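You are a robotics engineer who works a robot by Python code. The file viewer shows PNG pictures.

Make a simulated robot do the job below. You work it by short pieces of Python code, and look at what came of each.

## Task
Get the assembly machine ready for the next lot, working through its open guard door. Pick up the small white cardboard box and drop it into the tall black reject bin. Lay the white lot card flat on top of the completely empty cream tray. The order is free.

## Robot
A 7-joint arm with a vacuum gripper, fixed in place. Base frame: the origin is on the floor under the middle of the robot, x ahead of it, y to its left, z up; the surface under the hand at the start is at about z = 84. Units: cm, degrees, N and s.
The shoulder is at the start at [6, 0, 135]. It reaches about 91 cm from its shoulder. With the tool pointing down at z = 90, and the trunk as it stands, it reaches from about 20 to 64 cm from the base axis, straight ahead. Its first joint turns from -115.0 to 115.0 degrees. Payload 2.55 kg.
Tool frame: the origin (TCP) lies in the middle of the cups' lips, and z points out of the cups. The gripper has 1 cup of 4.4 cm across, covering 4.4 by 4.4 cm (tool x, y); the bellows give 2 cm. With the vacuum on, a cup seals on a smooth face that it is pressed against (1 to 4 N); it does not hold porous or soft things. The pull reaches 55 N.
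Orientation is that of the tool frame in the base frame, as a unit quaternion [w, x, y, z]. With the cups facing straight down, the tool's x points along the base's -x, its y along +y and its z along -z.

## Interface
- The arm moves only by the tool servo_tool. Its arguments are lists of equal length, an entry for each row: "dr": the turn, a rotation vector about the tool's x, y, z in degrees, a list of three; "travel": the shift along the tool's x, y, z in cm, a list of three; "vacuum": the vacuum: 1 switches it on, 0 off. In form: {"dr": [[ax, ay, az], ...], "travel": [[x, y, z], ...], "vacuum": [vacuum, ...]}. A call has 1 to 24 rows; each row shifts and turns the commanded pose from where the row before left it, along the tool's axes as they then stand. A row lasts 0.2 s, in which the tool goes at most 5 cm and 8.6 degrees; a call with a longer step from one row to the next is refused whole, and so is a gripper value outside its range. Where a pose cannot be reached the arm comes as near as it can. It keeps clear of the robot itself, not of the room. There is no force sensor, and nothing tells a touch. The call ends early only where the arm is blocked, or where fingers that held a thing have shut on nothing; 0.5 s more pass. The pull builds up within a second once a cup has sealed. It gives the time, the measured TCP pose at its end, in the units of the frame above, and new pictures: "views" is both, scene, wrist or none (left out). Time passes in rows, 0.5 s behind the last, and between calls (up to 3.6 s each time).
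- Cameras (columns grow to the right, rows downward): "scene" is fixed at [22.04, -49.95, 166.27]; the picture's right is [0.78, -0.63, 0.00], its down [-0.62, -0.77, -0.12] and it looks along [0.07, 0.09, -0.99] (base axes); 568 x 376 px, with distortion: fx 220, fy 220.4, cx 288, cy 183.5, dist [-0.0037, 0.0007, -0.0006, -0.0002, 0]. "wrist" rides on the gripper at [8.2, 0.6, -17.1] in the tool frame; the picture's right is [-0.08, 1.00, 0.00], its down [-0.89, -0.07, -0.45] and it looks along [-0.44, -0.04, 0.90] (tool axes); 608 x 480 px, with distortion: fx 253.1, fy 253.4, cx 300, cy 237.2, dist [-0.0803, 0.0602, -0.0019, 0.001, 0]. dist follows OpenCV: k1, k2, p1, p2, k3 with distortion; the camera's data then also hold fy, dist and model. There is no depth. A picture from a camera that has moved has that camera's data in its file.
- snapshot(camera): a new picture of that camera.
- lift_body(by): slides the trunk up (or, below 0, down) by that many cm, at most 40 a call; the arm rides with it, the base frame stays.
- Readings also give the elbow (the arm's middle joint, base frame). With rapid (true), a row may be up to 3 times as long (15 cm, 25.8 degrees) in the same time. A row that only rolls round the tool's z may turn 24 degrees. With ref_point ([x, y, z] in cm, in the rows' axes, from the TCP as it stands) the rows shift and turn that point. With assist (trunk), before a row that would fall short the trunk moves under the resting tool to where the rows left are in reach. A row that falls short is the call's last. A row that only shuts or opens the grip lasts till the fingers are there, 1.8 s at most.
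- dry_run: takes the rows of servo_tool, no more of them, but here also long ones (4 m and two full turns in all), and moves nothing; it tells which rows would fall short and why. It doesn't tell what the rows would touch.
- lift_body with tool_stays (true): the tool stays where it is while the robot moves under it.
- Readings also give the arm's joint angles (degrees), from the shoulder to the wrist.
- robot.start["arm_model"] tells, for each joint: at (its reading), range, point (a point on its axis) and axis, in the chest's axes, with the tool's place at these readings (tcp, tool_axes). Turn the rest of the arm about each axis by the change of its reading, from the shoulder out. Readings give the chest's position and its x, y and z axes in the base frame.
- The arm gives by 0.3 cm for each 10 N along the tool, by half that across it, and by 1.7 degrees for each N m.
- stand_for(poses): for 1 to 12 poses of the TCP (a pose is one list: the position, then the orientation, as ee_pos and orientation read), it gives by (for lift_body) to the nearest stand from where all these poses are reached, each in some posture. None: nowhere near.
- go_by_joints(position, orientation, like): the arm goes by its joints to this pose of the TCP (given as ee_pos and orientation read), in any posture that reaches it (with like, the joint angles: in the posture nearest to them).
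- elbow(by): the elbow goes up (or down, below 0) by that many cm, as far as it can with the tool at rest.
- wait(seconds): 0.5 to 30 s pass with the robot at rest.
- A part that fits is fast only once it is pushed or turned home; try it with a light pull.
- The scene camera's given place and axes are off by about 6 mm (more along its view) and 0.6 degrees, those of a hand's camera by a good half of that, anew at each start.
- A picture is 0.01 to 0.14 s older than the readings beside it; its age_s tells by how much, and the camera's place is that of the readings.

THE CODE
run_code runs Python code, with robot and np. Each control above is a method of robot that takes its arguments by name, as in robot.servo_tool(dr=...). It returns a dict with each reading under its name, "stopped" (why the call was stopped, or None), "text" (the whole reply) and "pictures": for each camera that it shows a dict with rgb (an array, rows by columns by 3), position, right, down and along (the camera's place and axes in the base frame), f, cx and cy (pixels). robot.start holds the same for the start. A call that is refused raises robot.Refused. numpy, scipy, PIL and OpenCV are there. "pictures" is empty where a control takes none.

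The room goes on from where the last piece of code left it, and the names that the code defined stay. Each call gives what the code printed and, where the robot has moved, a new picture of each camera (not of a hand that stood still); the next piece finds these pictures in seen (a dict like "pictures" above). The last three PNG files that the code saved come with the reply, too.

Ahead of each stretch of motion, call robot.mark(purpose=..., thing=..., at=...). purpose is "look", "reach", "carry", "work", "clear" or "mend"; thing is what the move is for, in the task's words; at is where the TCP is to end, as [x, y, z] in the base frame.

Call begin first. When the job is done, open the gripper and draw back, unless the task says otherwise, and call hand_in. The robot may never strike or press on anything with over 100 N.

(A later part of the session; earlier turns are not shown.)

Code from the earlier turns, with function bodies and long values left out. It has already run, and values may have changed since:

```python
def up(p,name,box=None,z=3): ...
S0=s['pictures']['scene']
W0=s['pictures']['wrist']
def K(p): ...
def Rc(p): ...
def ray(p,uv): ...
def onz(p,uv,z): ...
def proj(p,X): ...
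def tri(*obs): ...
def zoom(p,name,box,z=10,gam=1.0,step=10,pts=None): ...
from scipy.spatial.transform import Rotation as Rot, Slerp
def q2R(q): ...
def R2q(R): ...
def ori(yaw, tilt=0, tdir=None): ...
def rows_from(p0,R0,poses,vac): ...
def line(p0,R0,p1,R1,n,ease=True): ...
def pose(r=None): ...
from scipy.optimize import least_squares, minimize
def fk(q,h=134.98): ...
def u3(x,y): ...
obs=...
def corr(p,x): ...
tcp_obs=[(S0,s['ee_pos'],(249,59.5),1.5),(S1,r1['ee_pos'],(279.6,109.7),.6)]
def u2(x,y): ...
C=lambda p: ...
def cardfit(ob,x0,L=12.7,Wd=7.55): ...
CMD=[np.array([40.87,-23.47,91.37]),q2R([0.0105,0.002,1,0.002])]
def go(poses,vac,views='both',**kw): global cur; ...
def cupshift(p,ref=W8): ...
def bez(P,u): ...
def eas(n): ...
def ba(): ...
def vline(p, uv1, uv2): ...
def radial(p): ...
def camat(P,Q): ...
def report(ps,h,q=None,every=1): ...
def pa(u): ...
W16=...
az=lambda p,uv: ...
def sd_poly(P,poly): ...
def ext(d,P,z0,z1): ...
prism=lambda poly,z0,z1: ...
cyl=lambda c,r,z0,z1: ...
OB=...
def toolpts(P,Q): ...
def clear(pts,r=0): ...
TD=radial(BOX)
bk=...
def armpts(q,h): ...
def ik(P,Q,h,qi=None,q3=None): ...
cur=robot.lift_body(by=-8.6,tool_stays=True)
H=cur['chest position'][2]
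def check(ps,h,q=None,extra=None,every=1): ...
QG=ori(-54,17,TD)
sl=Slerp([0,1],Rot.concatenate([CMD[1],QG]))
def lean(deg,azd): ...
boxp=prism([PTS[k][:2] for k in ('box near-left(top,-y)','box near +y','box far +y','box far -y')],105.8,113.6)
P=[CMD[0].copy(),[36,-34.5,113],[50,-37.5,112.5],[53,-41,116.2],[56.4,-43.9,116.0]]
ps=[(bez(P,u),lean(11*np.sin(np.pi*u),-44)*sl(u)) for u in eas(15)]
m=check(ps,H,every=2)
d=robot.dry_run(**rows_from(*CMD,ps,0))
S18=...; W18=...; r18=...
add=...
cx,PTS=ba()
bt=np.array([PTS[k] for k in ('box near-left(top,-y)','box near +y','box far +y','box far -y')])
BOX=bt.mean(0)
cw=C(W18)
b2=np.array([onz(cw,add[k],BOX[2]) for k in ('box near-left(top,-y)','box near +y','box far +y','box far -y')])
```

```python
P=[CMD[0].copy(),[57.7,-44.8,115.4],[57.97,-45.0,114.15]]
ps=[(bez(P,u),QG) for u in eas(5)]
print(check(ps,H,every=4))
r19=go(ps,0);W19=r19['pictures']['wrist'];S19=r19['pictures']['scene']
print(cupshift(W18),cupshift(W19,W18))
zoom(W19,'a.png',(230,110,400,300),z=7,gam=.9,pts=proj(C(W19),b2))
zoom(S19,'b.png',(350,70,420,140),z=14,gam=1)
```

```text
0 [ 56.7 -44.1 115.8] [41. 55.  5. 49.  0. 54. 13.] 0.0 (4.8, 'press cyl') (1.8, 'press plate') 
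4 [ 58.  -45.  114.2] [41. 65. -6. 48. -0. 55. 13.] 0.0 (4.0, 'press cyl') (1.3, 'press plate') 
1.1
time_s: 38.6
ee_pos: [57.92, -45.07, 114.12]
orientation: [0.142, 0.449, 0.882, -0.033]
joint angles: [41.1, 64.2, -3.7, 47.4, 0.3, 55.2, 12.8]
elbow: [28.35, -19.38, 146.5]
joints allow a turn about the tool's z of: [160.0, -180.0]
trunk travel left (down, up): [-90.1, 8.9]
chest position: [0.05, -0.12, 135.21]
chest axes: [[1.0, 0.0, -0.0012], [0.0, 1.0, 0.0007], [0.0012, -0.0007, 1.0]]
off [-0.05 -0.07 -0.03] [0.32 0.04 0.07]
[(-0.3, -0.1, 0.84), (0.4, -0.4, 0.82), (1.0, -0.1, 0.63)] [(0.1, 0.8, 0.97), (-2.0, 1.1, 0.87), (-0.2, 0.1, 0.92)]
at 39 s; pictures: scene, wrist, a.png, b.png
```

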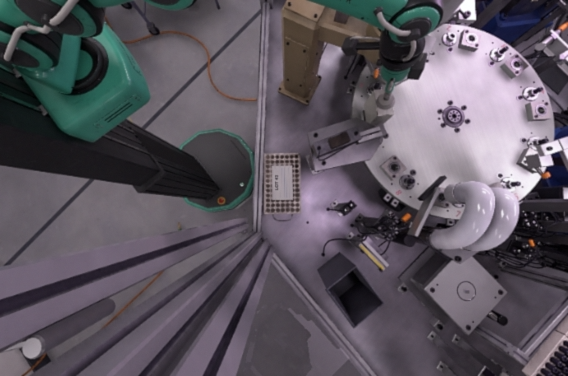

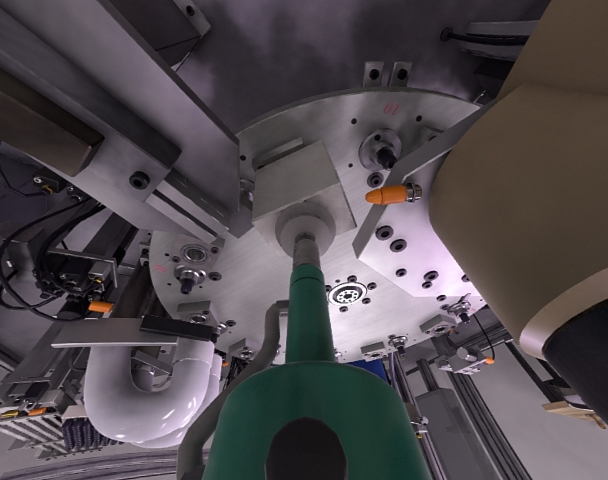

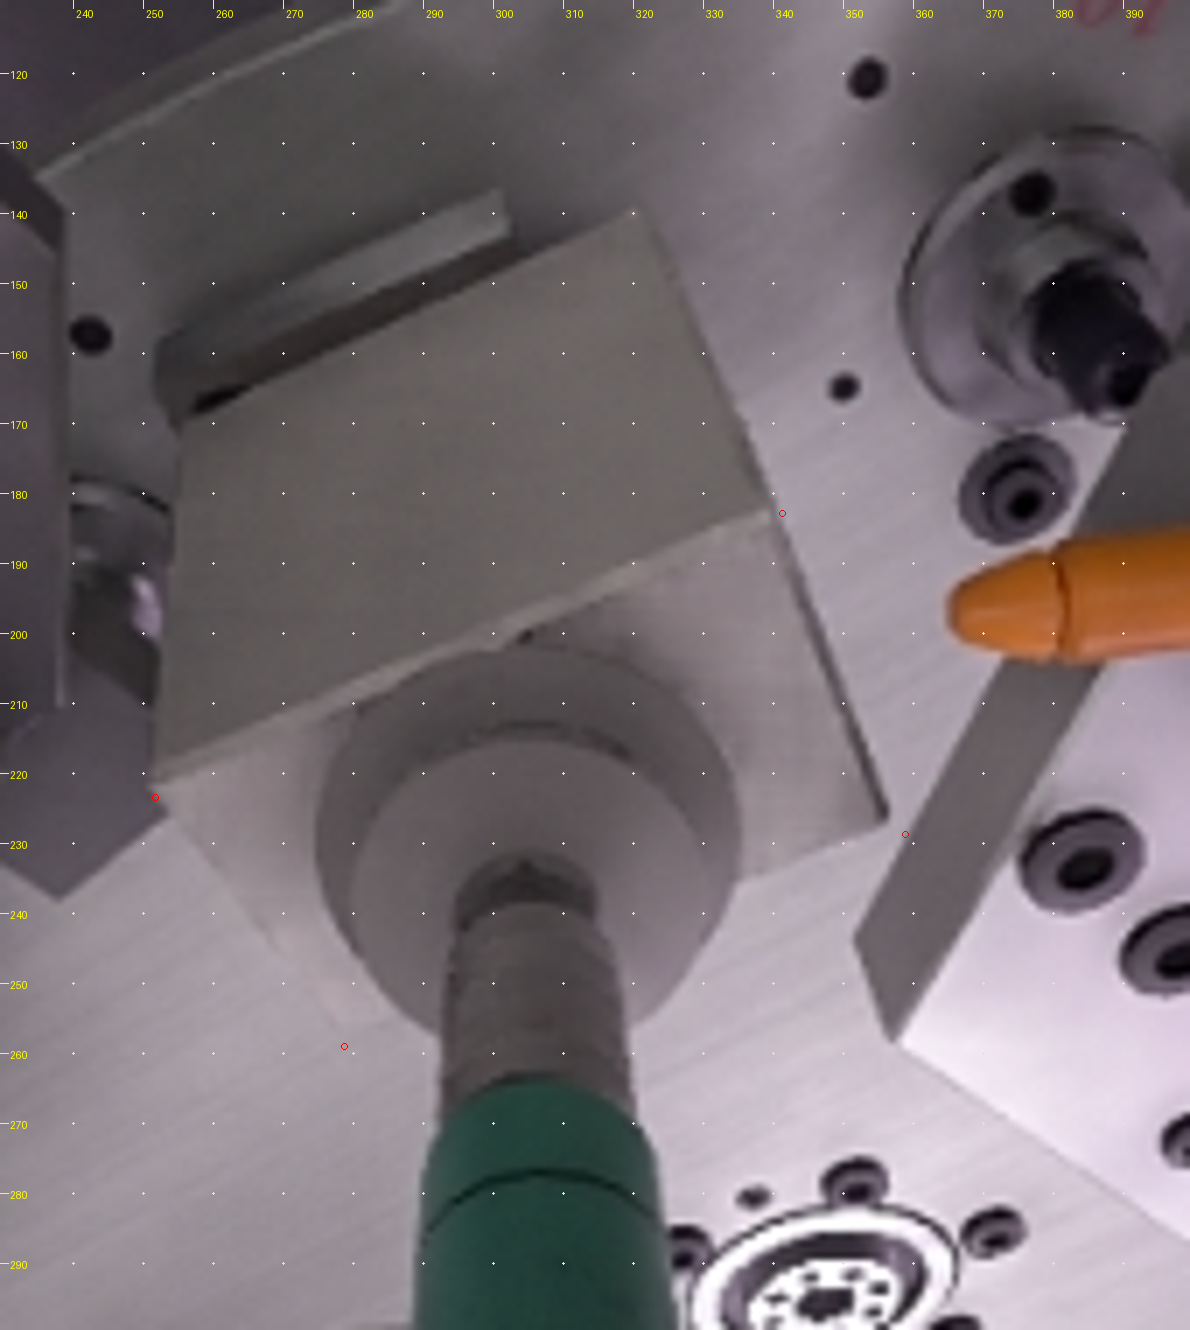

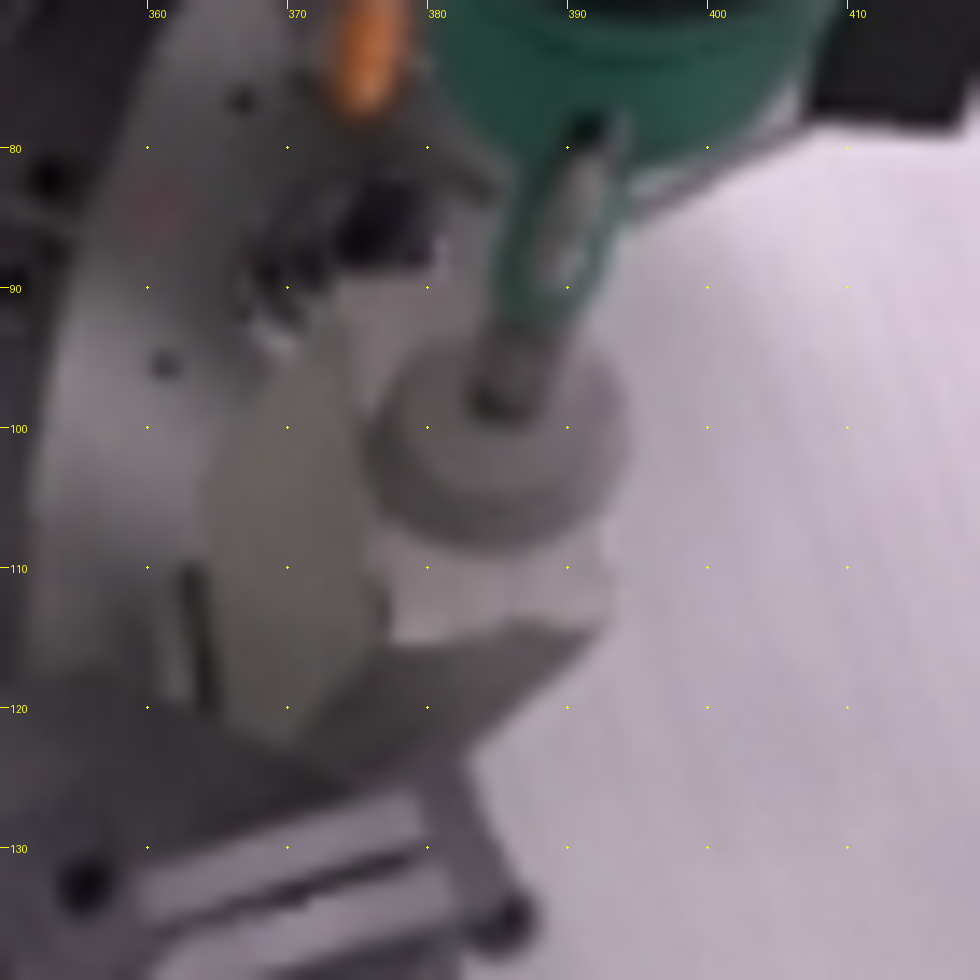

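```python
ps=line(*CMD,CMD[0]+QG.apply([0,0,.45]),QG,3);ps+=[ps[-1]]*2
r20=go(ps,1);W20=r20['pictures']['wrist'];S20=r20['pictures']['scene']
print(cupshift(W20,W18))
zoom(W20,'a.png',(230,110,400,300),z=7,gam=.9,pts=proj(C(W20),b2))
zoom(S20,'b.png',(350,70,420,140),z=14,gam=1)
```

```text
time_s: 40.2
ee_pos: [57.79, -44.85, 113.82]
orientation: [0.144, 0.449, 0.881, -0.035]
joint angles: [41.0, 66.8, -4.3, 44.7, 0.2, 56.1, 12.9]
elbow: [28.64, -19.74, 145.34]
joints allow a turn about the tool's z of: [160.0, -180.0]
trunk travel left (down, up): [-90.1, 8.9]
chest position: [-0.59, 0.5, 135.14]
chest axes: [[1.0, 0.0, 0.0042], [0.0, 1.0, -0.0037], [-0.0042, 0.0037, 1.0]]
off [-0.28  0.24  0.1 ] [ 0.01 -0.07 -0.  ]
[(0.4, 1.9, 0.97), (-0.3, 2.0, 0.87), (-0.1, 0.0, 0.93)]
at 40 s; pictures: scene, wrist, a.png, b.png
```

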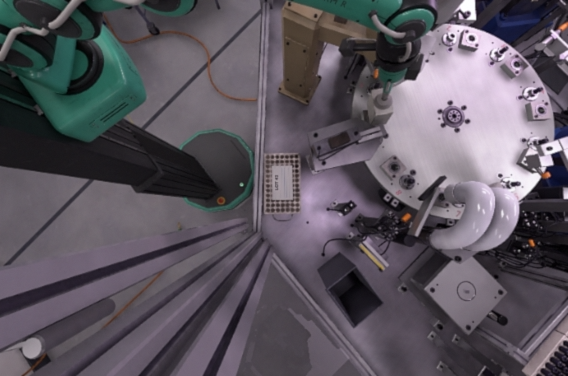

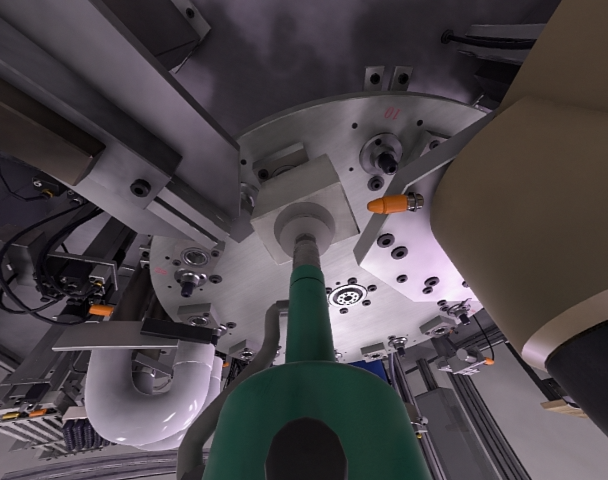

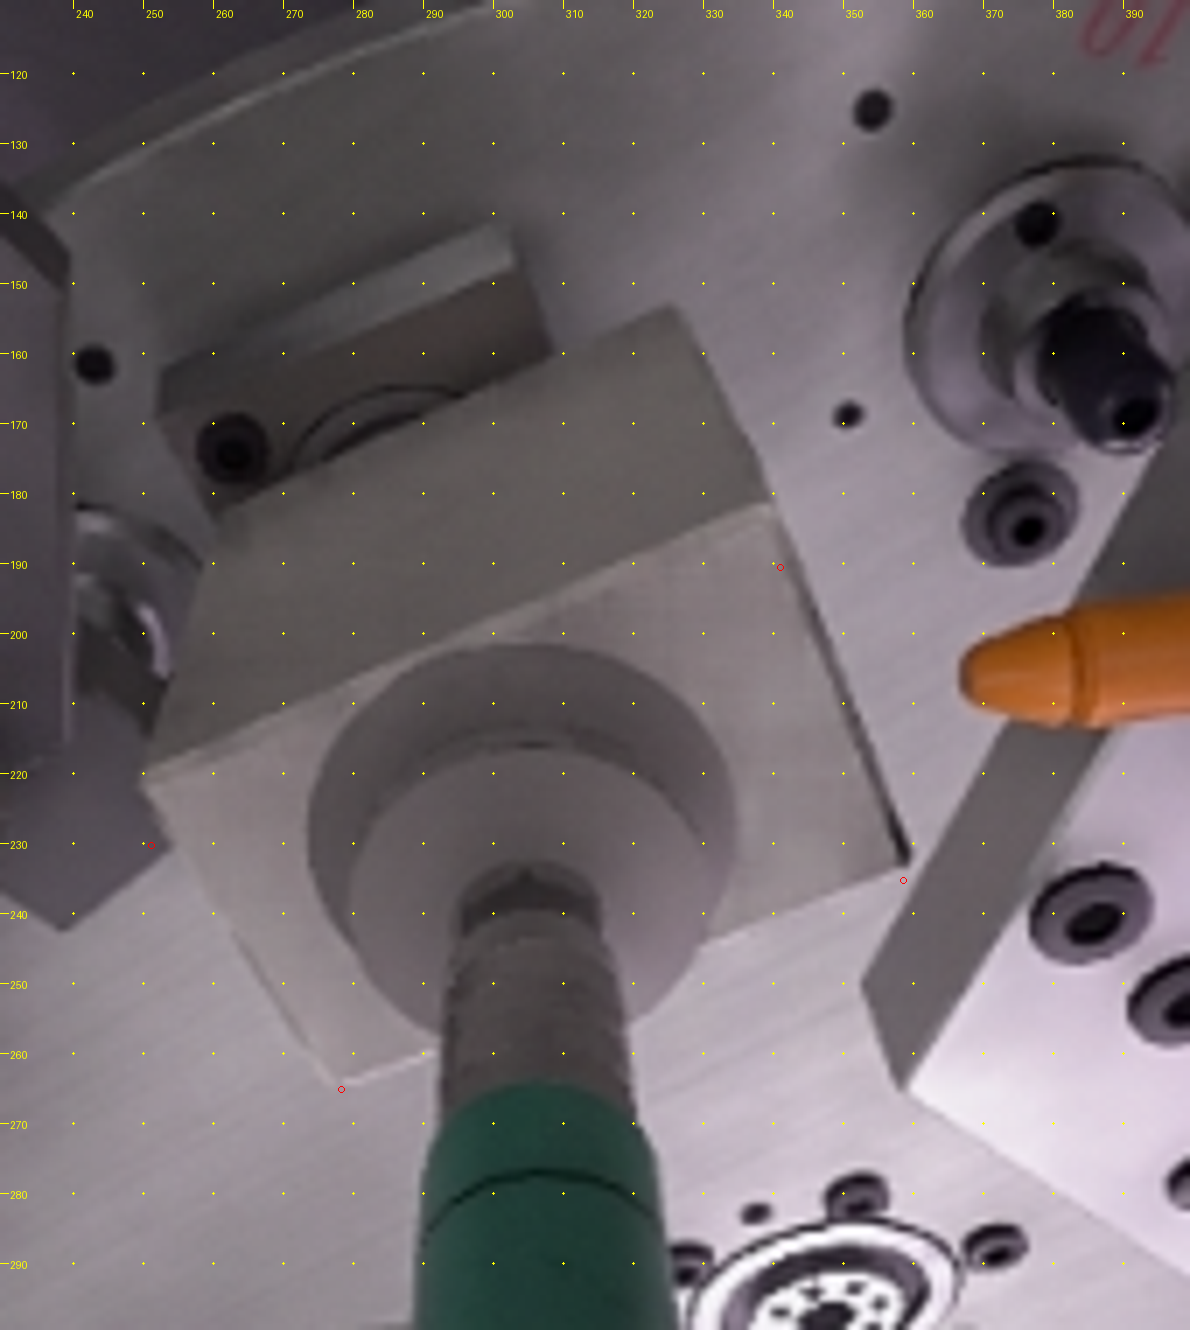

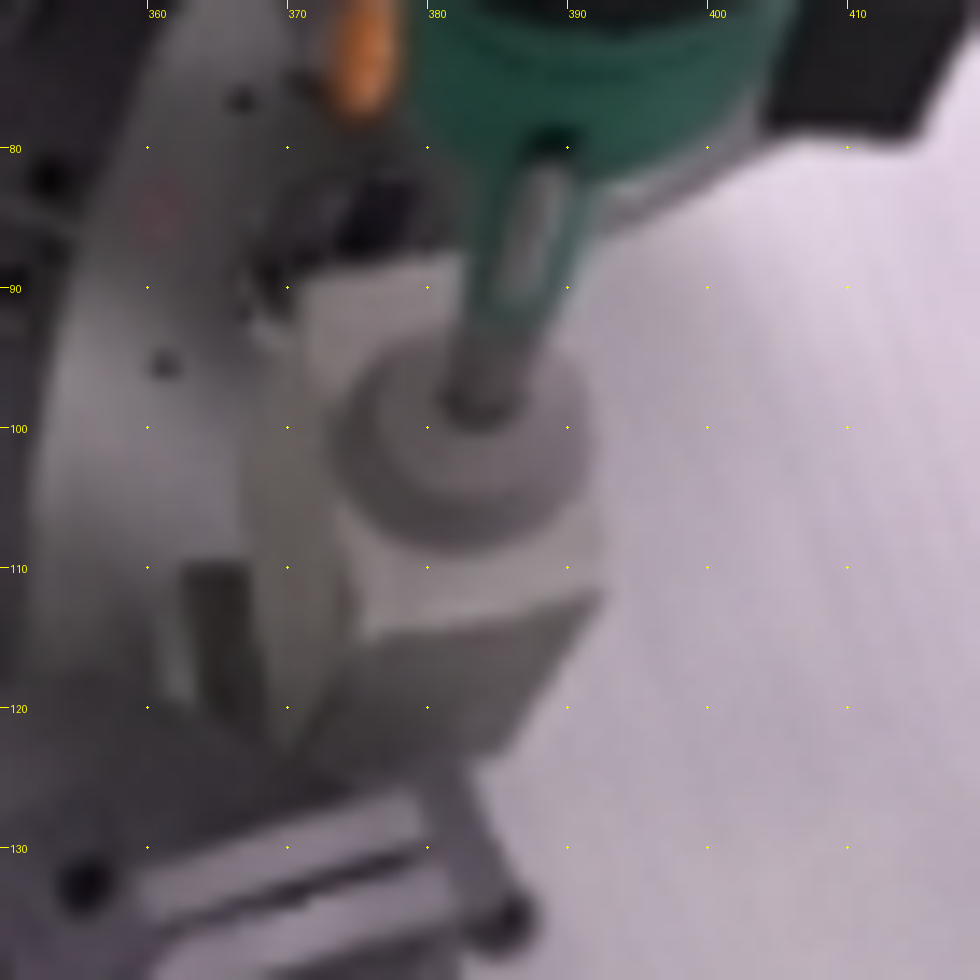

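```python
BD=np.array([4.5,6.9,7.8])
def boxfit(ob,x0):
    def f(x):
        R=Rot.from_rotvec(x[3:]); return np.concatenate([proj(p,x[:3]+R.apply(np.array(k)*BD*[.5,.5,-1]))[0]-uv for p,k,uv in ob])
    r=least_squares(f,x0);R=Rot.from_rotvec(r.x[3:])
    print('top centre',r.x[:3].round(2),'up',R.apply([0,0,1]).round(3),'short',R.apply([1,0,0]).round(3),'res',r.fun.round(1));return r.x[:3],R
cw=C(W20);c2=C(S20)
bp,bR=boxfit([(cw,(-1,-1,0),(249.3,220.5)),(cw,(-1,1,0),(340,180.3)),(cw,(1,1,0),(360,233)),(cw,(1,-1,0),(278,265)),(cw,(-1,1,1),(325.7,152.5)),(cw,(-1,-1,1),(260.5,183.5)),
 (c2,(-1,-1,0),(374.7,115.5)),(c2,(-1,1,0),(370.7,89.3)),(c2,(1,-1,0),(393,111.5)),(c2,(1,-1,1),(385.5,123.3))],[57.8,-44.9,114,0,0,-.6])
p,R=pose();BT=(R.inv().apply(bp-p),R.inv()*bR);print(BT[0],BT[1].apply([0,0,-1]))
g=np.array(np.meshgrid(np.linspace(-.5,.5,10),np.linspace(-.5,.5,15),np.linspace(-1,0,17))).reshape(3,-1).T
BS=g[(np.abs(g[:,0])>.49)|(np.abs(g[:,1])>.49)|(g[:,2]>-.01)|(g[:,2]<-.99)]*BD
def boxpts(P,Q): return np.array(P)+Q.apply(BT[0]+BT[1].apply(BS))
OB['press plate']=prism([(60.2,-33),(58.7,-37.6),(60.5,-43.6),(68,-45.1),(76,-41.7),(70,-28)],115.75,117.3)
OB['slide plate']=prism([(38.4,-38.1),(51.5,-43.1),(53.5,-47.7),(55.6,-48.6),(54.5,-52.1),(46.5,-53.8),(33.3,-47.2)],109.9,110.9)
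OB['pin']=cyl([64.2,-39.1],1.2,104,108)
OB['nest']=prism([(56.7,-42),(53.7,-46.3),(57.7,-49.1),(60.7,-44.8)],104,106.0)
bx=lambda P,Q: clear(boxpts(P,Q))
print(bx(p,R),boxpts(p,R)[:,2].min(),boxpts(p,R)[:,2].max(),CMD[0])
print({k:round(float(f(boxpts(p,R)).min()),1) for k,f in OB.items()})
```

```text
top centre [ 57.57 -44.46 113.8 ] up [-0.149  0.129  0.98 ] short [ 0.816 -0.544  0.195] res [-0.2 -0.2 -0.1 -0.2  0.4  0.   0.1  0.4  0.1 -0.  -0.1 -0.4  0.1 -0.4
  0.4  0.5  0.6  0.6  0.6  0.5]
[ 0.43231983  0.06017425 -0.10581915] [ 0.09631856 -0.02349577  0.99507321]
[(-0.3, 'nest'), (1.0, 'slide plate')] 105.632201345427 114.32438742003133 [ 58.06950694 -45.08607156 113.71966286]
{'press plate': 1.6, 'orange': 3.6, 'press cyl': 4.9, 'punch': 2.5, 'press col': 8.8, 'slide plate': 1.0, 'rails': 2.3, 'slide': 5.9, 'post': 44.4, 'bin': 39.5, 'yellow': 17.9, 'header': 55.9, 'dial': 1.3, 'slide post': 11.2, 'pin': 3.6, 'nest': -0.3}
at 40 s; pictures: none, as the robot has not moved
```

```python
from scipy.interpolate import PchipInterpolator, CubicSpline
def spl(Wp):
    Wp=np.array(Wp,float);d=np.r_[0,np.cumsum(np.linalg.norm(np.diff(Wp[:,:3],axis=0),axis=1))];return PchipInterpolator(d/d[-1],Wp),d[-1]
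f1,L1=spl([CMD[0],[57.3,-44.3,114.55],[56.2,-42.5,114.8],[54.5,-39.8,114.8],[51.5,-36.3,114.2]])
ps1=[(f1(u),QG) for u in (np.arange(1,10)/9)**1.35]
print(check(ps1,H,extra=bx))
QF=lean(36,-91.5)*Rot.from_euler('z',-91.5,degrees=True)*BT[1].inv()
BINC=np.mean([PTS['rim%d'%i] for i in (1,2,3,4)],0);print(BINC)
cen=BT[0]+BT[1].apply([0,0,-3.9])
PF=np.array([21.05,-80.0,105])-QF.apply(cen);print(PF,QF.apply([0,0,1]))
sl2=Slerp([0,.5,1],Rot.concatenate([QG,ori(-82,21,-68),QF]))
f2,L2=spl([[51.5,-36.3,114.2,0],[45,-32.3,112.3,.1],[36.5,-30.3,111.8,.22],[28.5,-35,112.8,.36],[24.5,-46,114.3,.5],[22.5,-61,116,.74],[PF[0],PF[1]+1.0,115.5,1]])
ps2=[(f2(u)[:3],sl2(np.clip(f2(u)[3],0,1))) for u in eas(24)]
print(L2,check(ps2,H,extra=bx))
a=rows_from(*ps1[-1],ps2,1);print(np.linalg.norm(a['travel'],axis=1).max(),np.linalg.norm(a['dr'],axis=1).max())
print(check(line(*ps2[-1],PF,QF,4),H,q=np.array([75,70,0,45,-20,20,40.]),extra=bx))
print(robot.dry_run(**rows_from(*CMD,ps1+ps2[1::2]+[(PF,QF)],1))['text'])
```

```text
0 [ 57.7 -44.8 114.2] [41. 60.  4. 44. -0. 55. 13.] 0.0 (4.1, 'press cyl') (1.3, 'press plate') [(0.0, 'nest'), (1.0, 'slide plate')]
1 [ 57.2 -44.2 114.6] [41. 57.  5. 47. -0. 53. 13.] 0.0 (4.4, 'press cyl') (1.3, 'press plate') [(0.4, 'nest'), (0.8, 'press plate')]
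2 [ 56.7 -43.3 114.7] [40. 54.  5. 53. -0. 51. 14.] 0.0 (4.6, 'press cyl') (1.5, 'press plate') [(0.7, 'nest'), (0.7, 'press plate')]
3 [ 56.  -42.3 114.8] [40. 51.  5. 58. -0. 48. 14.] 0.0 (4.5, 'header') (1.3, 'orange') [(0.6, 'press plate'), (0.7, 'slide plate')]
4 [ 55.4 -41.1 114.8] [40. 48.  5. 64. -1. 46. 15.] 0.0 (3.7, 'header') (0.8, 'orange') [(0.5, 'slide plate'), (0.7, 'press plate')]
5 [ 54.6 -39.9 114.8] [39. 46.  5. 69. -1. 44. 15.] 0.0 (3.1, 'header') (1.1, 'orange') [(0.9, 'press plate'), (1.0, 'slide plate')]
6 [ 53.7 -38.7 114.7] [39. 43.  5. 74. -1. 41. 16.] 0.0 (2.8, 'header') (1.9, 'orange') [(1.5, 'slide plate'), (1.8, 'nest')]
7 [ 52.6 -37.5 114.5] [38. 40.  5. 79. -1. 38. 16.] 0.0 (2.5, 'header') (3.2, 'orange') [(1.9, 'slide plate'), (2.9, 'nest')]
8 [ 51.5 -36.3 114.2] [38. 38.  5. 84. -1. 36. 17.] 0.0 (2.1, 'header') (4.7, 'orange') [(2.5, 'slide plate'), (3.1, 'dial')]
0.0
[ 21.02064684 -80.15436772 104.41345537]
[ 20.89433217 -78.05953225 108.33384403] [-0.02852544 -0.66407127 -0.74712492]
0 [ 50.6 -35.5 113.8] [38. 36.  5. 88. -2. 33. 18.] 0.0 (2.0, 'header') (5.5, 'slide plate') [(2.8, 'slide plate'), (3.6, 'dial')]
1 [ 49.2 -34.5 113.3] [38. 34.  5. 93. -3. 30. 21.] 0.0 (2.0, 'header') (5.7, 'slide plate') [(3.3, 'slide plate'), (4.8, 'dial')]
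2 [ 47.5 -33.5 112.8] [38. 32.  5. 99. -5. 27. 23.] 0.0 (2.1, 'header') (5.8, 'slide plate') [(3.7, 'slide plate'), (6.2, 'slide post')]
3 [ 45.4 -32.5 112.4] [ 38.  29.   5. 105.  -6.  24.  27.] 0.0 (2.4, 'header') (5.9, 'slide plate') [(3.8, 'slide plate'), (5.8, 'slide post')]
4 [ 42.9 -31.6 112.1] [ 39.  26.   5. 111.  -9.  20.  30.] 0.0 (2.8, 'header') (5.8, 'slide plate') [(3.7, 'slide plate'), (5.6, 'slide post')]
5 [ 39.9 -30.7 111.9] [ 40.  23.   5. 118. -12.  17.  34.] 0.0 (3.8, 'header') (5.6, 'slide plate') [(3.4, 'slide plate'), (5.4, 'slide post')]
6 [ 36.8 -30.3 111.8] [ 42.  20.   5. 124. -15.  13.  38.] 0.0 (5.1, 'header') (6.1, 'slide plate') [(4.4, 'slide plate'), (6.3, 'slide post')]
7 [ 33.5 -31.1 112. ] [ 46.  17.   5. 128. -16.  11.  38.] 0.0 (6.3, 'header') (6.8, 'slide plate') [(5.9, 'slide plate'), (7.2, 'slide')]
8 [ 30.3 -33.2 112.4] [ 52.  16.   5. 129. -12.  11.  31.] 0.0 (7.2, 'header') (7.8, 'slide plate') [(6.2, 'slide plate'), (7.5, 'slide')]
9 [ 28.  -35.7 112.9] [ 57.  16.   5. 128.  -7.  11.  24.] 0.0 (7.5, 'header') (8.0, 'slide') [(6.2, 'slide plate'), (6.7, 'slide')]
10 [ 26.4 -39.  113.4] [ 62.  17.   5. 124.  -3.  13.  18.] 0.0 (7.1, 'header') (7.4, 'slide') [(5.4, 'slide'), (5.7, 'slide plate')]
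11 [ 25.2 -42.8 113.9] [ 66.  20.   5. 118.  -0.  16.  14.] 0.0 (6.3, 'header') (6.3, 'slide') [(3.9, 'slide'), (4.7, 'slide plate')]
12 [ 24.4 -46.6 114.4] [ 68.  24.   5. 111.  -0.  19.  14.] 0.0 (5.5, 'header') (6.4, 'slide') [(4.4, 'slide'), (4.4, 'slide plate')]
13 [ 23.8 -50.3 114.9] [ 70.  27.   5. 106.  -2.  19.  18.] 0.0 (5.0, 'header') (7.5, 'post') [(6.4, 'slide plate'), (6.5, 'slide')]
14 [ 23.3 -53.9 115.4] [ 71.  30.   5. 100.  -5.  19.  22.] 0.0 (4.5, 'header') (6.6, 'post') [(8.4, 'slide'), (8.4, 'slide plate')]
15 [ 22.9 -57.5 115.8] [72. 33.  5. 94. -9. 19. 28.] 0.0 (4.3, 'header') (5.9, 'post') [(6.3, 'yellow'), (9.7, 'post')]
16 [ 22.5 -60.9 116. ] [ 73.  37.   5.  88. -12.  20.  33.] 0.0 (4.5, 'header') (5.4, 'post') [(4.3, 'yellow'), (9.5, 'bin')]
17 [ 22.2 -64.1 116. ] [ 74.  41.   5.  82. -16.  20.  38.] 0.0 (5.1, 'header') (5.3, 'post') [(3.5, 'yellow'), (7.3, 'bin')]
18 [ 21.8 -67.  116. ] [ 74.  45.   5.  75. -18.  21.  43.] 0.0 (5.9, 'header') (5.6, 'post') [(3.9, 'yellow'), (5.9, 'bin')]
19 [ 21.6 -69.7 115.9] [ 74.  49.   5.  68. -20.  23.  46.] 0.0 (6.3, 'post') (5.8, 'post') [(4.3, 'yellow'), (4.5, 'bin')]
20 [ 21.3 -72.1 115.8] [ 75.  54.   5.  61. -22.  25.  49.] 0.0 (6.0, 'post') (6.1, 'post') [(3.7, 'bin'), (4.7, 'yellow')]
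21 [ 21.1 -74.2 115.7] [ 75.  58.   5.  54. -23.  27.  51.] 0.0 (5.6, 'post') (6.4, 'post') [(3.9, 'bin'), (4.9, 'yellow')]
22 [ 21.  -75.8 115.6] [ 75.  61.   5.  47. -23.  29.  52.] 0.0 (5.4, 'post') (6.6, 'post') [(3.9, 'bin'), (5.1, 'yellow')]
23 [ 20.9 -77.1 115.5] [ 75.  65.   5.  41. -23.  31.  53.] 0.0 (5.3, 'post') (6.8, 'post') [(3.8, 'bin'), (5.3, 'yellow')]
69.11944641311015 2.0
4.056605438640349 4.215257884553646
0 [ 20.9 -77.2 114.1] [ 75.  67.   5.  40. -23.  30.  53.] 0.0 (5.2, 'post') (6.8, 'post') [(2.6, 'bin'), (5.2, 'yellow')]
1 [ 20.9 -77.6 111.9] [ 75.  70.   5.  37. -24.  29.  53.] 0.0 (5.2, 'post') (6.5, 'bin') [(1.4, 'bin'), (5.2, 'yellow')]
2 [ 20.9 -77.9 109.7] [ 75.  74.   5.  33. -24.  29.  53.] 0.0 (5.1, 'post') (4.5, 'bin') [(1.4, 'bin'), (5.1, 'yellow')]
3 [ 20.9 -78.1 108.3] [ 75.  77.   5.  30. -24.  29.  53.] 0.0 (5.1, 'post') (3.4, 'bin') [(1.4, 'bin'), (5.1, 'yellow')]
1.4
every row is in reach
at 40 s; pictures: scene, wrist
```

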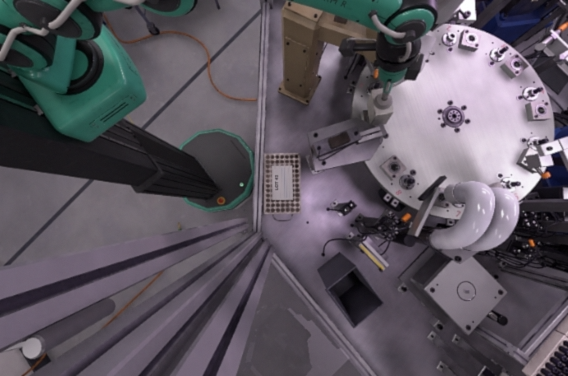

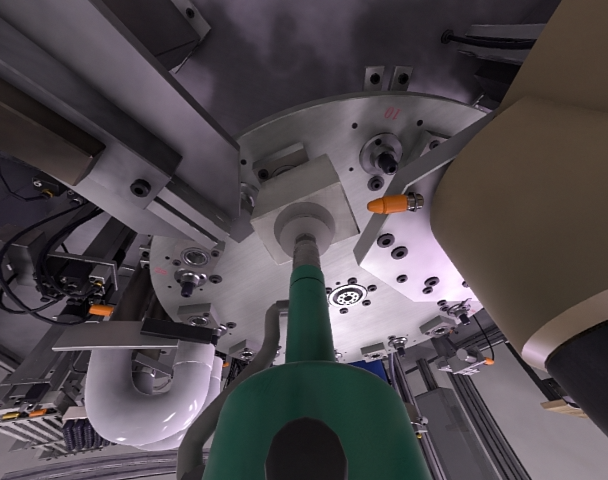

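```python
robot.mark(purpose='carry',thing='small white cardboard box',at=[float(v) for v in PF])
P=[CMD[0].copy(),[57.7,-44.75,114.6],[57.1,-43.9,114.62]]
r21=go([(bez(P,u),QG) for u in eas(4)],1);W21=r21['pictures']['wrist'];S21=r21['pictures']['scene']
cor=np.array([[a,b,c] for a in(-.5,.5) for b in(-.5,.5) for c in(0,-1)])*BD
bc=lambda P,Q:np.array(P)+Q.apply(BT[0]+BT[1].apply(cor))
zoom(W21,'a.png',(230,110,400,300),z=7,gam=.9,pts=proj(C(W21),bc(*pose())))
zoom(S21,'b.png',(345,65,415,135),z=14,gam=1,pts=proj(C(S21),bc(*pose())))
```

```text
time_s: 42.2
ee_pos: [57.11, -44.07, 114.49]
orientation: [0.144, 0.449, 0.881, -0.035]
joint angles: [40.8, 62.4, -2.8, 49.6, 0.2, 54.1, 13.1]
elbow: [27.9, -19.17, 147.46]
joints allow a turn about the tool's z of: [160.0, -180.0]
trunk travel left (down, up): [-90.4, 8.6]
chest position: [-0.55, 0.46, 135.14]
chest axes: [[1.0, 0.0, 0.0039], [0.0, 1.0, -0.0034], [-0.0039, 0.0034, 1.0]]
off [ 0.01 -0.17 -0.13] [ 0.01 -0.07 -0.  ]
at 42 s; pictures: scene, wrist, a.png, b.png
```

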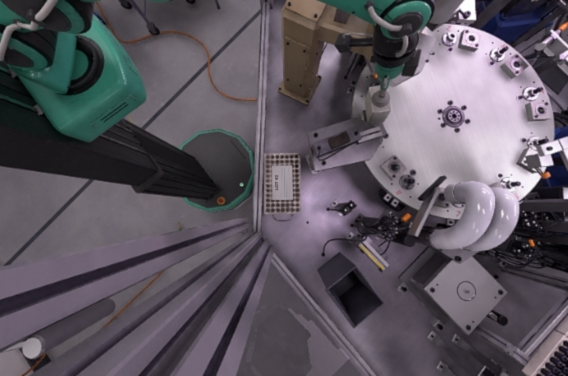

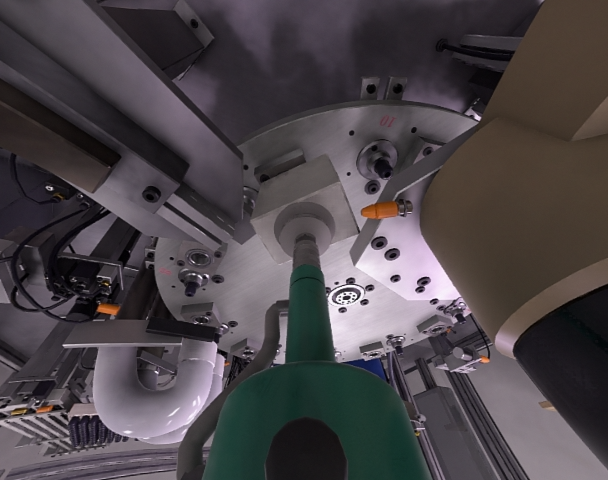

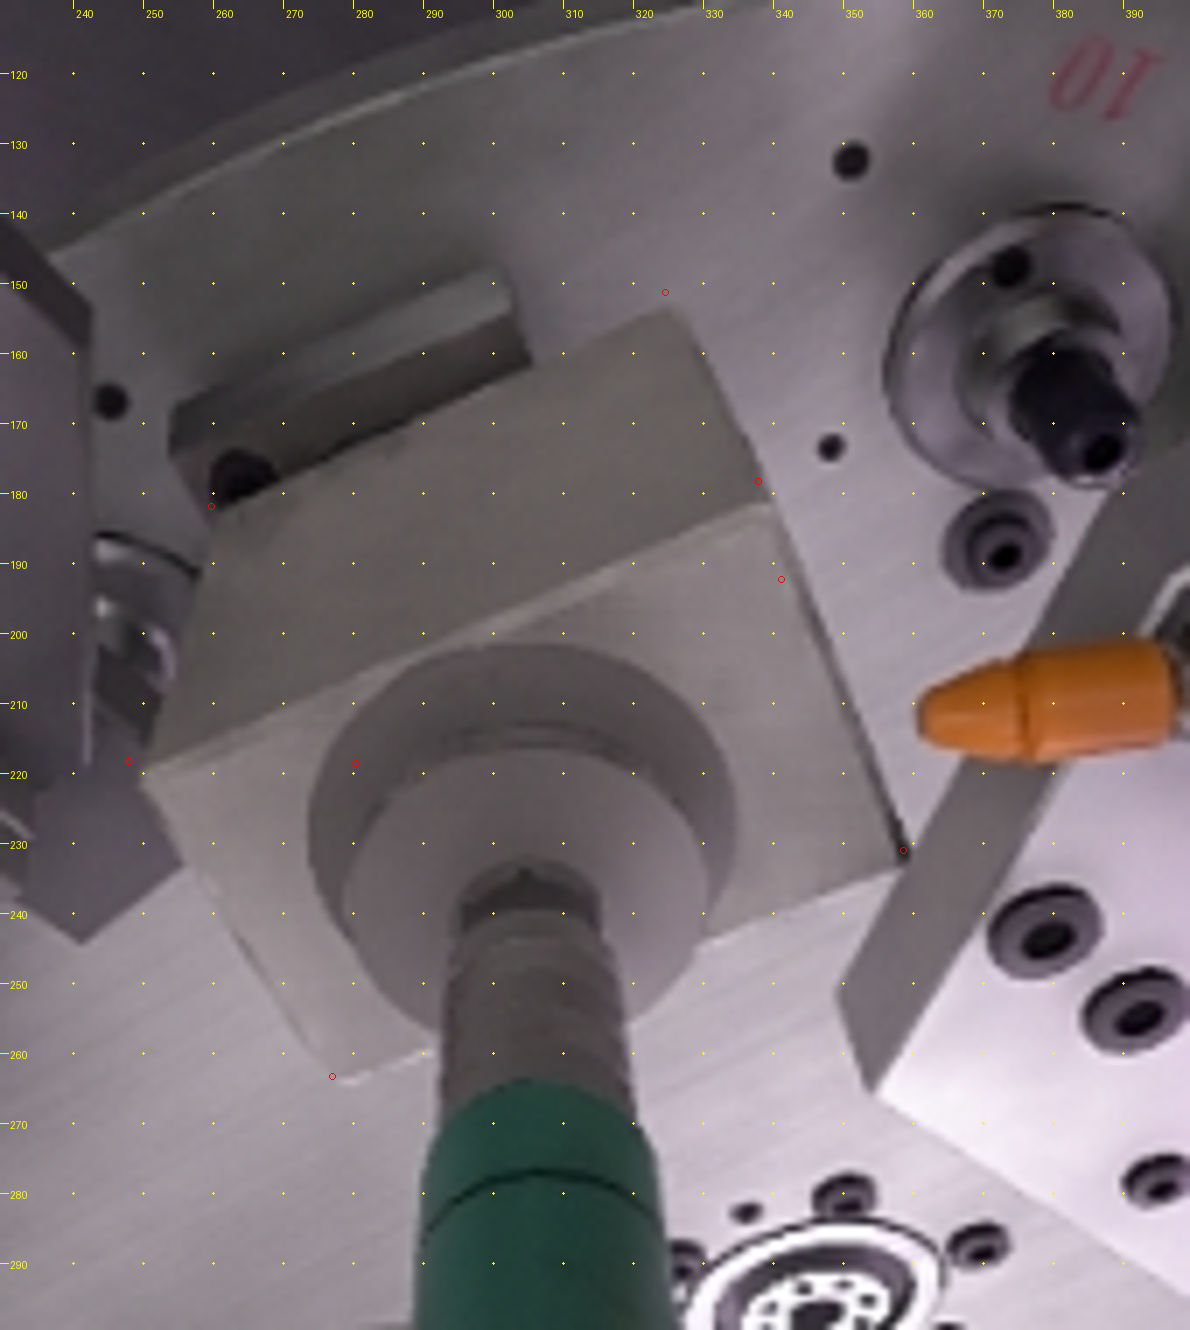

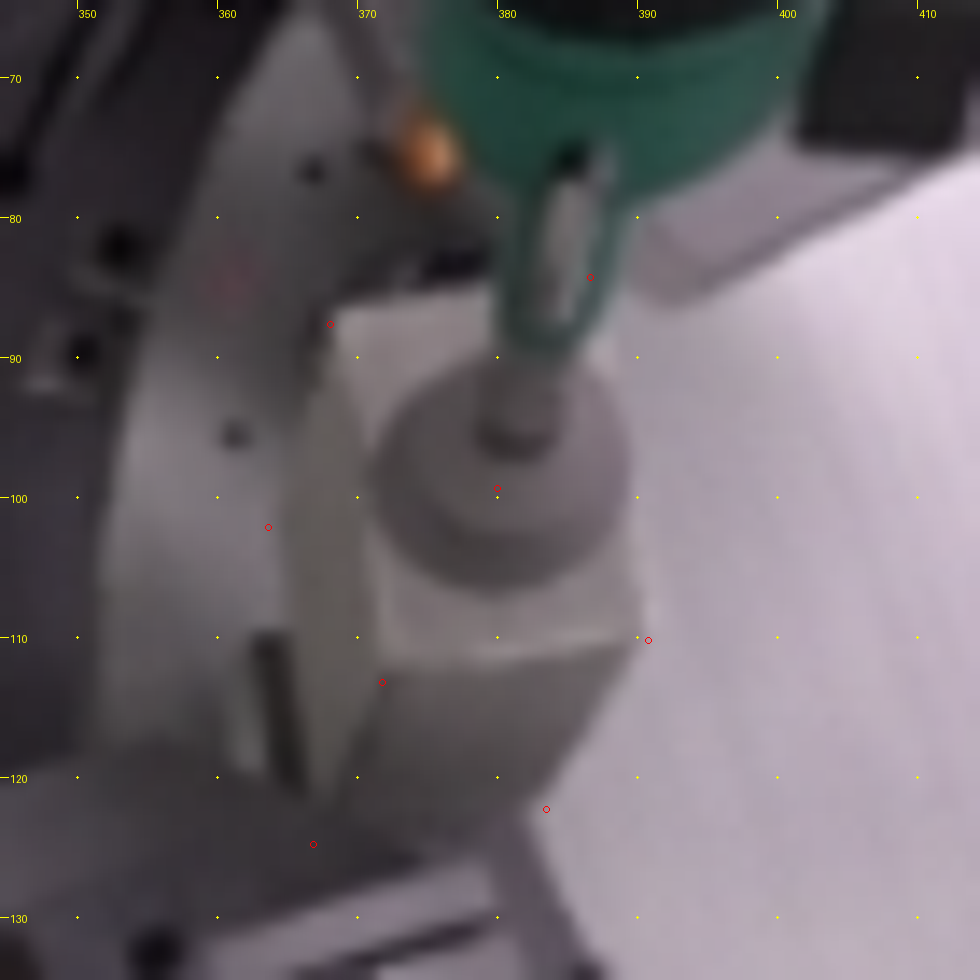

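```python
f1,L1=spl([CMD[0],[56.3,-42.4,114.7],[54.6,-39.7,114.7],[51.5,-36.3,114.1]])
ps1=[(f1(u),QG) for u in (np.arange(1,8)/7)**1.25]
print(check(ps1,H,extra=bx))
r22=go(ps1,1)
```

```text
0 [ 56.7 -43.2 114.7] [40. 54.  5. 53. -0. 51. 14.] 0.0 (4.6, 'press cyl') (1.4, 'press plate') [(0.6, 'nest'), (0.7, 'press plate')]
1 [ 56.2 -42.1 114.7] [40. 51.  5. 58. -0. 48. 14.] 0.0 (4.6, 'header') (1.2, 'orange') [(0.7, 'press plate'), (0.8, 'slide plate')]
2 [ 55.5 -41.  114.7] [39. 49.  5. 63. -1. 46. 15.] 0.0 (3.7, 'header') (0.8, 'orange') [(0.7, 'press plate'), (0.7, 'slide plate')]
3 [ 54.7 -39.8 114.7] [39. 46.  5. 69. -1. 43. 15.] 0.0 (3.1, 'header') (1.0, 'orange') [(0.9, 'press plate'), (1.1, 'slide plate')]
4 [ 53.8 -38.6 114.6] [39. 43.  5. 74. -1. 41. 16.] 0.0 (2.8, 'header') (2.0, 'orange') [(1.6, 'slide plate'), (1.7, 'nest')]
5 [ 52.7 -37.5 114.4] [38. 40.  5. 79. -1. 38. 16.] 0.0 (2.5, 'header') (3.2, 'orange') [(2.0, 'slide plate'), (2.8, 'nest')]
6 [ 51.5 -36.3 114.1] [38. 38.  5. 84. -1. 36. 17.] 0.0 (2.2, 'header') (4.7, 'orange') [(2.5, 'slide plate'), (3.0, 'dial')]
0.6
time_s: 44.1
ee_pos: [51.79, -36.5, 114.08]
orientation: [0.141, 0.449, 0.882, -0.034]
joint angles: [38.4, 39.0, 7.3, 79.7, -0.9, 37.5, 16.3]
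elbow: [24.6, -14.73, 155.44]
joints allow a turn about the tool's z of: [150.0, -190.0]
trunk travel left (down, up): [-90.4, 8.6]
chest position: [-0.58, 0.48, 135.14]
chest axes: [[1.0, 0.0, 0.0041], [0.0, 1.0, -0.0035], [-0.0041, 0.0035, 1.0]]
off [ 0.29 -0.2  -0.02] [0.27 0.19 0.05]
at 44 s; pictures: scene, wrist
```

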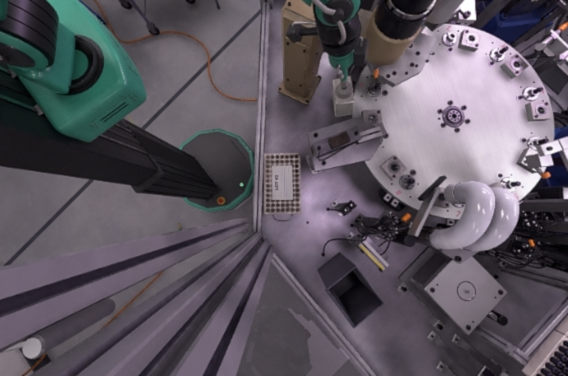

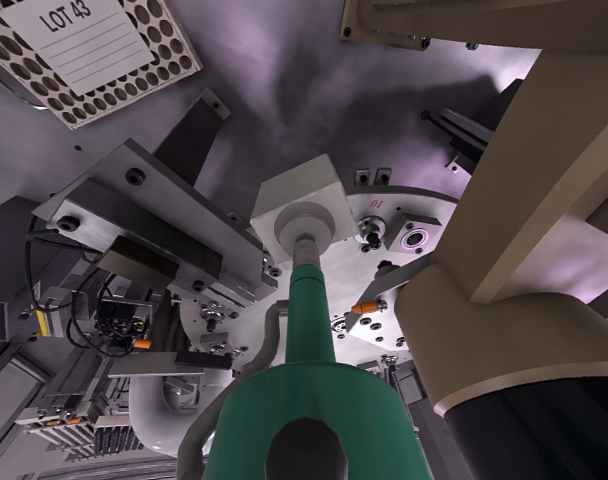

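```python
loop=tri((C(W0),(83,213)),(C(S0),(317,156.5)));print('cable loop',loop)
f2,L2=spl([list(CMD[0])+[0],[45,-32.3,111.8,.1],[36.5,-30.5,111.5,.22],[28.5,-35,112.6,.36],[24.3,-46,114.3,.5],[22.4,-61,116,.74],[PF[0],PF[1]+1.0,114.8,1]])
ps2=[(f2(u)[:3],sl2(np.clip(f2(u)[3],0,1))) for u in eas(24)]
dl=min(np.linalg.norm(boxpts(*p)-loop[0],axis=1).min() for p in ps2)
m=check(ps2,H,extra=bx,every=6);d=robot.dry_run(**rows_from(*CMD,ps2,1));print(dl,m,d['text'])
if dl>2 and m>1.8 and 'every row' in d['text']:
    r23=go(ps2,1);W23=r23['pictures']['wrist'];S23=r23['pictures']['scene']
    rim=np.array([PTS['rim%d'%i] for i in (1,2,3,4)])
    zoom(W23,'a.png',(150,20,450,300),z=5,gam=.6,pts=proj(C(W23),rim))
    zoom(S23,'b.png',(280,200,440,360),z=7,gam=.7,pts=proj(C(S23),np.r_[rim,bc(*pose())]))
```

```text
cable loop (array([ 34.91, -45.23, 115.07]), [0.16, 0.16])
0 [ 50.6 -35.5 113.6] [38. 37.  5. 88. -2. 33. 18.] 0.0 (2.1, 'header') (5.4, 'slide plate') [(2.9, 'slide plate'), (3.5, 'dial')]
6 [ 36.8 -30.5 111.5] [ 43.  20.   5. 124. -15.  13.  38.] 0.0 (5.0, 'header') (5.8, 'slide plate') [(4.2, 'slide plate'), (6.1, 'slide post')]
12 [ 24.2 -46.6 114.4] [ 69.  24.   5. 111.   0.  19.  14.] 0.0 (5.6, 'header') (6.6, 'slide') [(4.6, 'slide'), (4.6, 'slide plate')]
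18 [ 21.8 -67.  115.9] [ 74.  45.   5.  75. -18.  21.  43.] 0.0 (6.0, 'header') (5.5, 'post') [(4.0, 'yellow'), (5.8, 'bin')]
23 [ 20.9 -77.1 114.8] [ 75.  66.   5.  41. -23.  30.  53.] 0.0 (5.3, 'post') (6.8, 'post') [(3.2, 'bin'), (5.3, 'yellow')]
6.433980222904032 2.1 every row is in reach
time_s: 50.2
ee_pos: [20.89, -77.07, 114.76]
orientation: [0.285, 0.775, 0.523, -0.213]
joint angles: [75.1, 73.1, -1.3, 36.5, -21.2, 33.6, 50.5]
elbow: [13.7, -30.15, 141.22]
joints allow a turn about the tool's z of: [120.0, -220.0]
trunk travel left (down, up): [-90.4, 8.6]
chest position: [-0.08, 1.06, 135.12]
chest axes: [[1.0, 0.0, 0.0012], [0.0, 1.0, -0.0078], [-0.0012, 0.0078, 1.0]]
off [-0.   -0.01 -0.04] [-0.    0.13 -0.16]
at 50 s; pictures: scene, wrist, a.png, b.png
```

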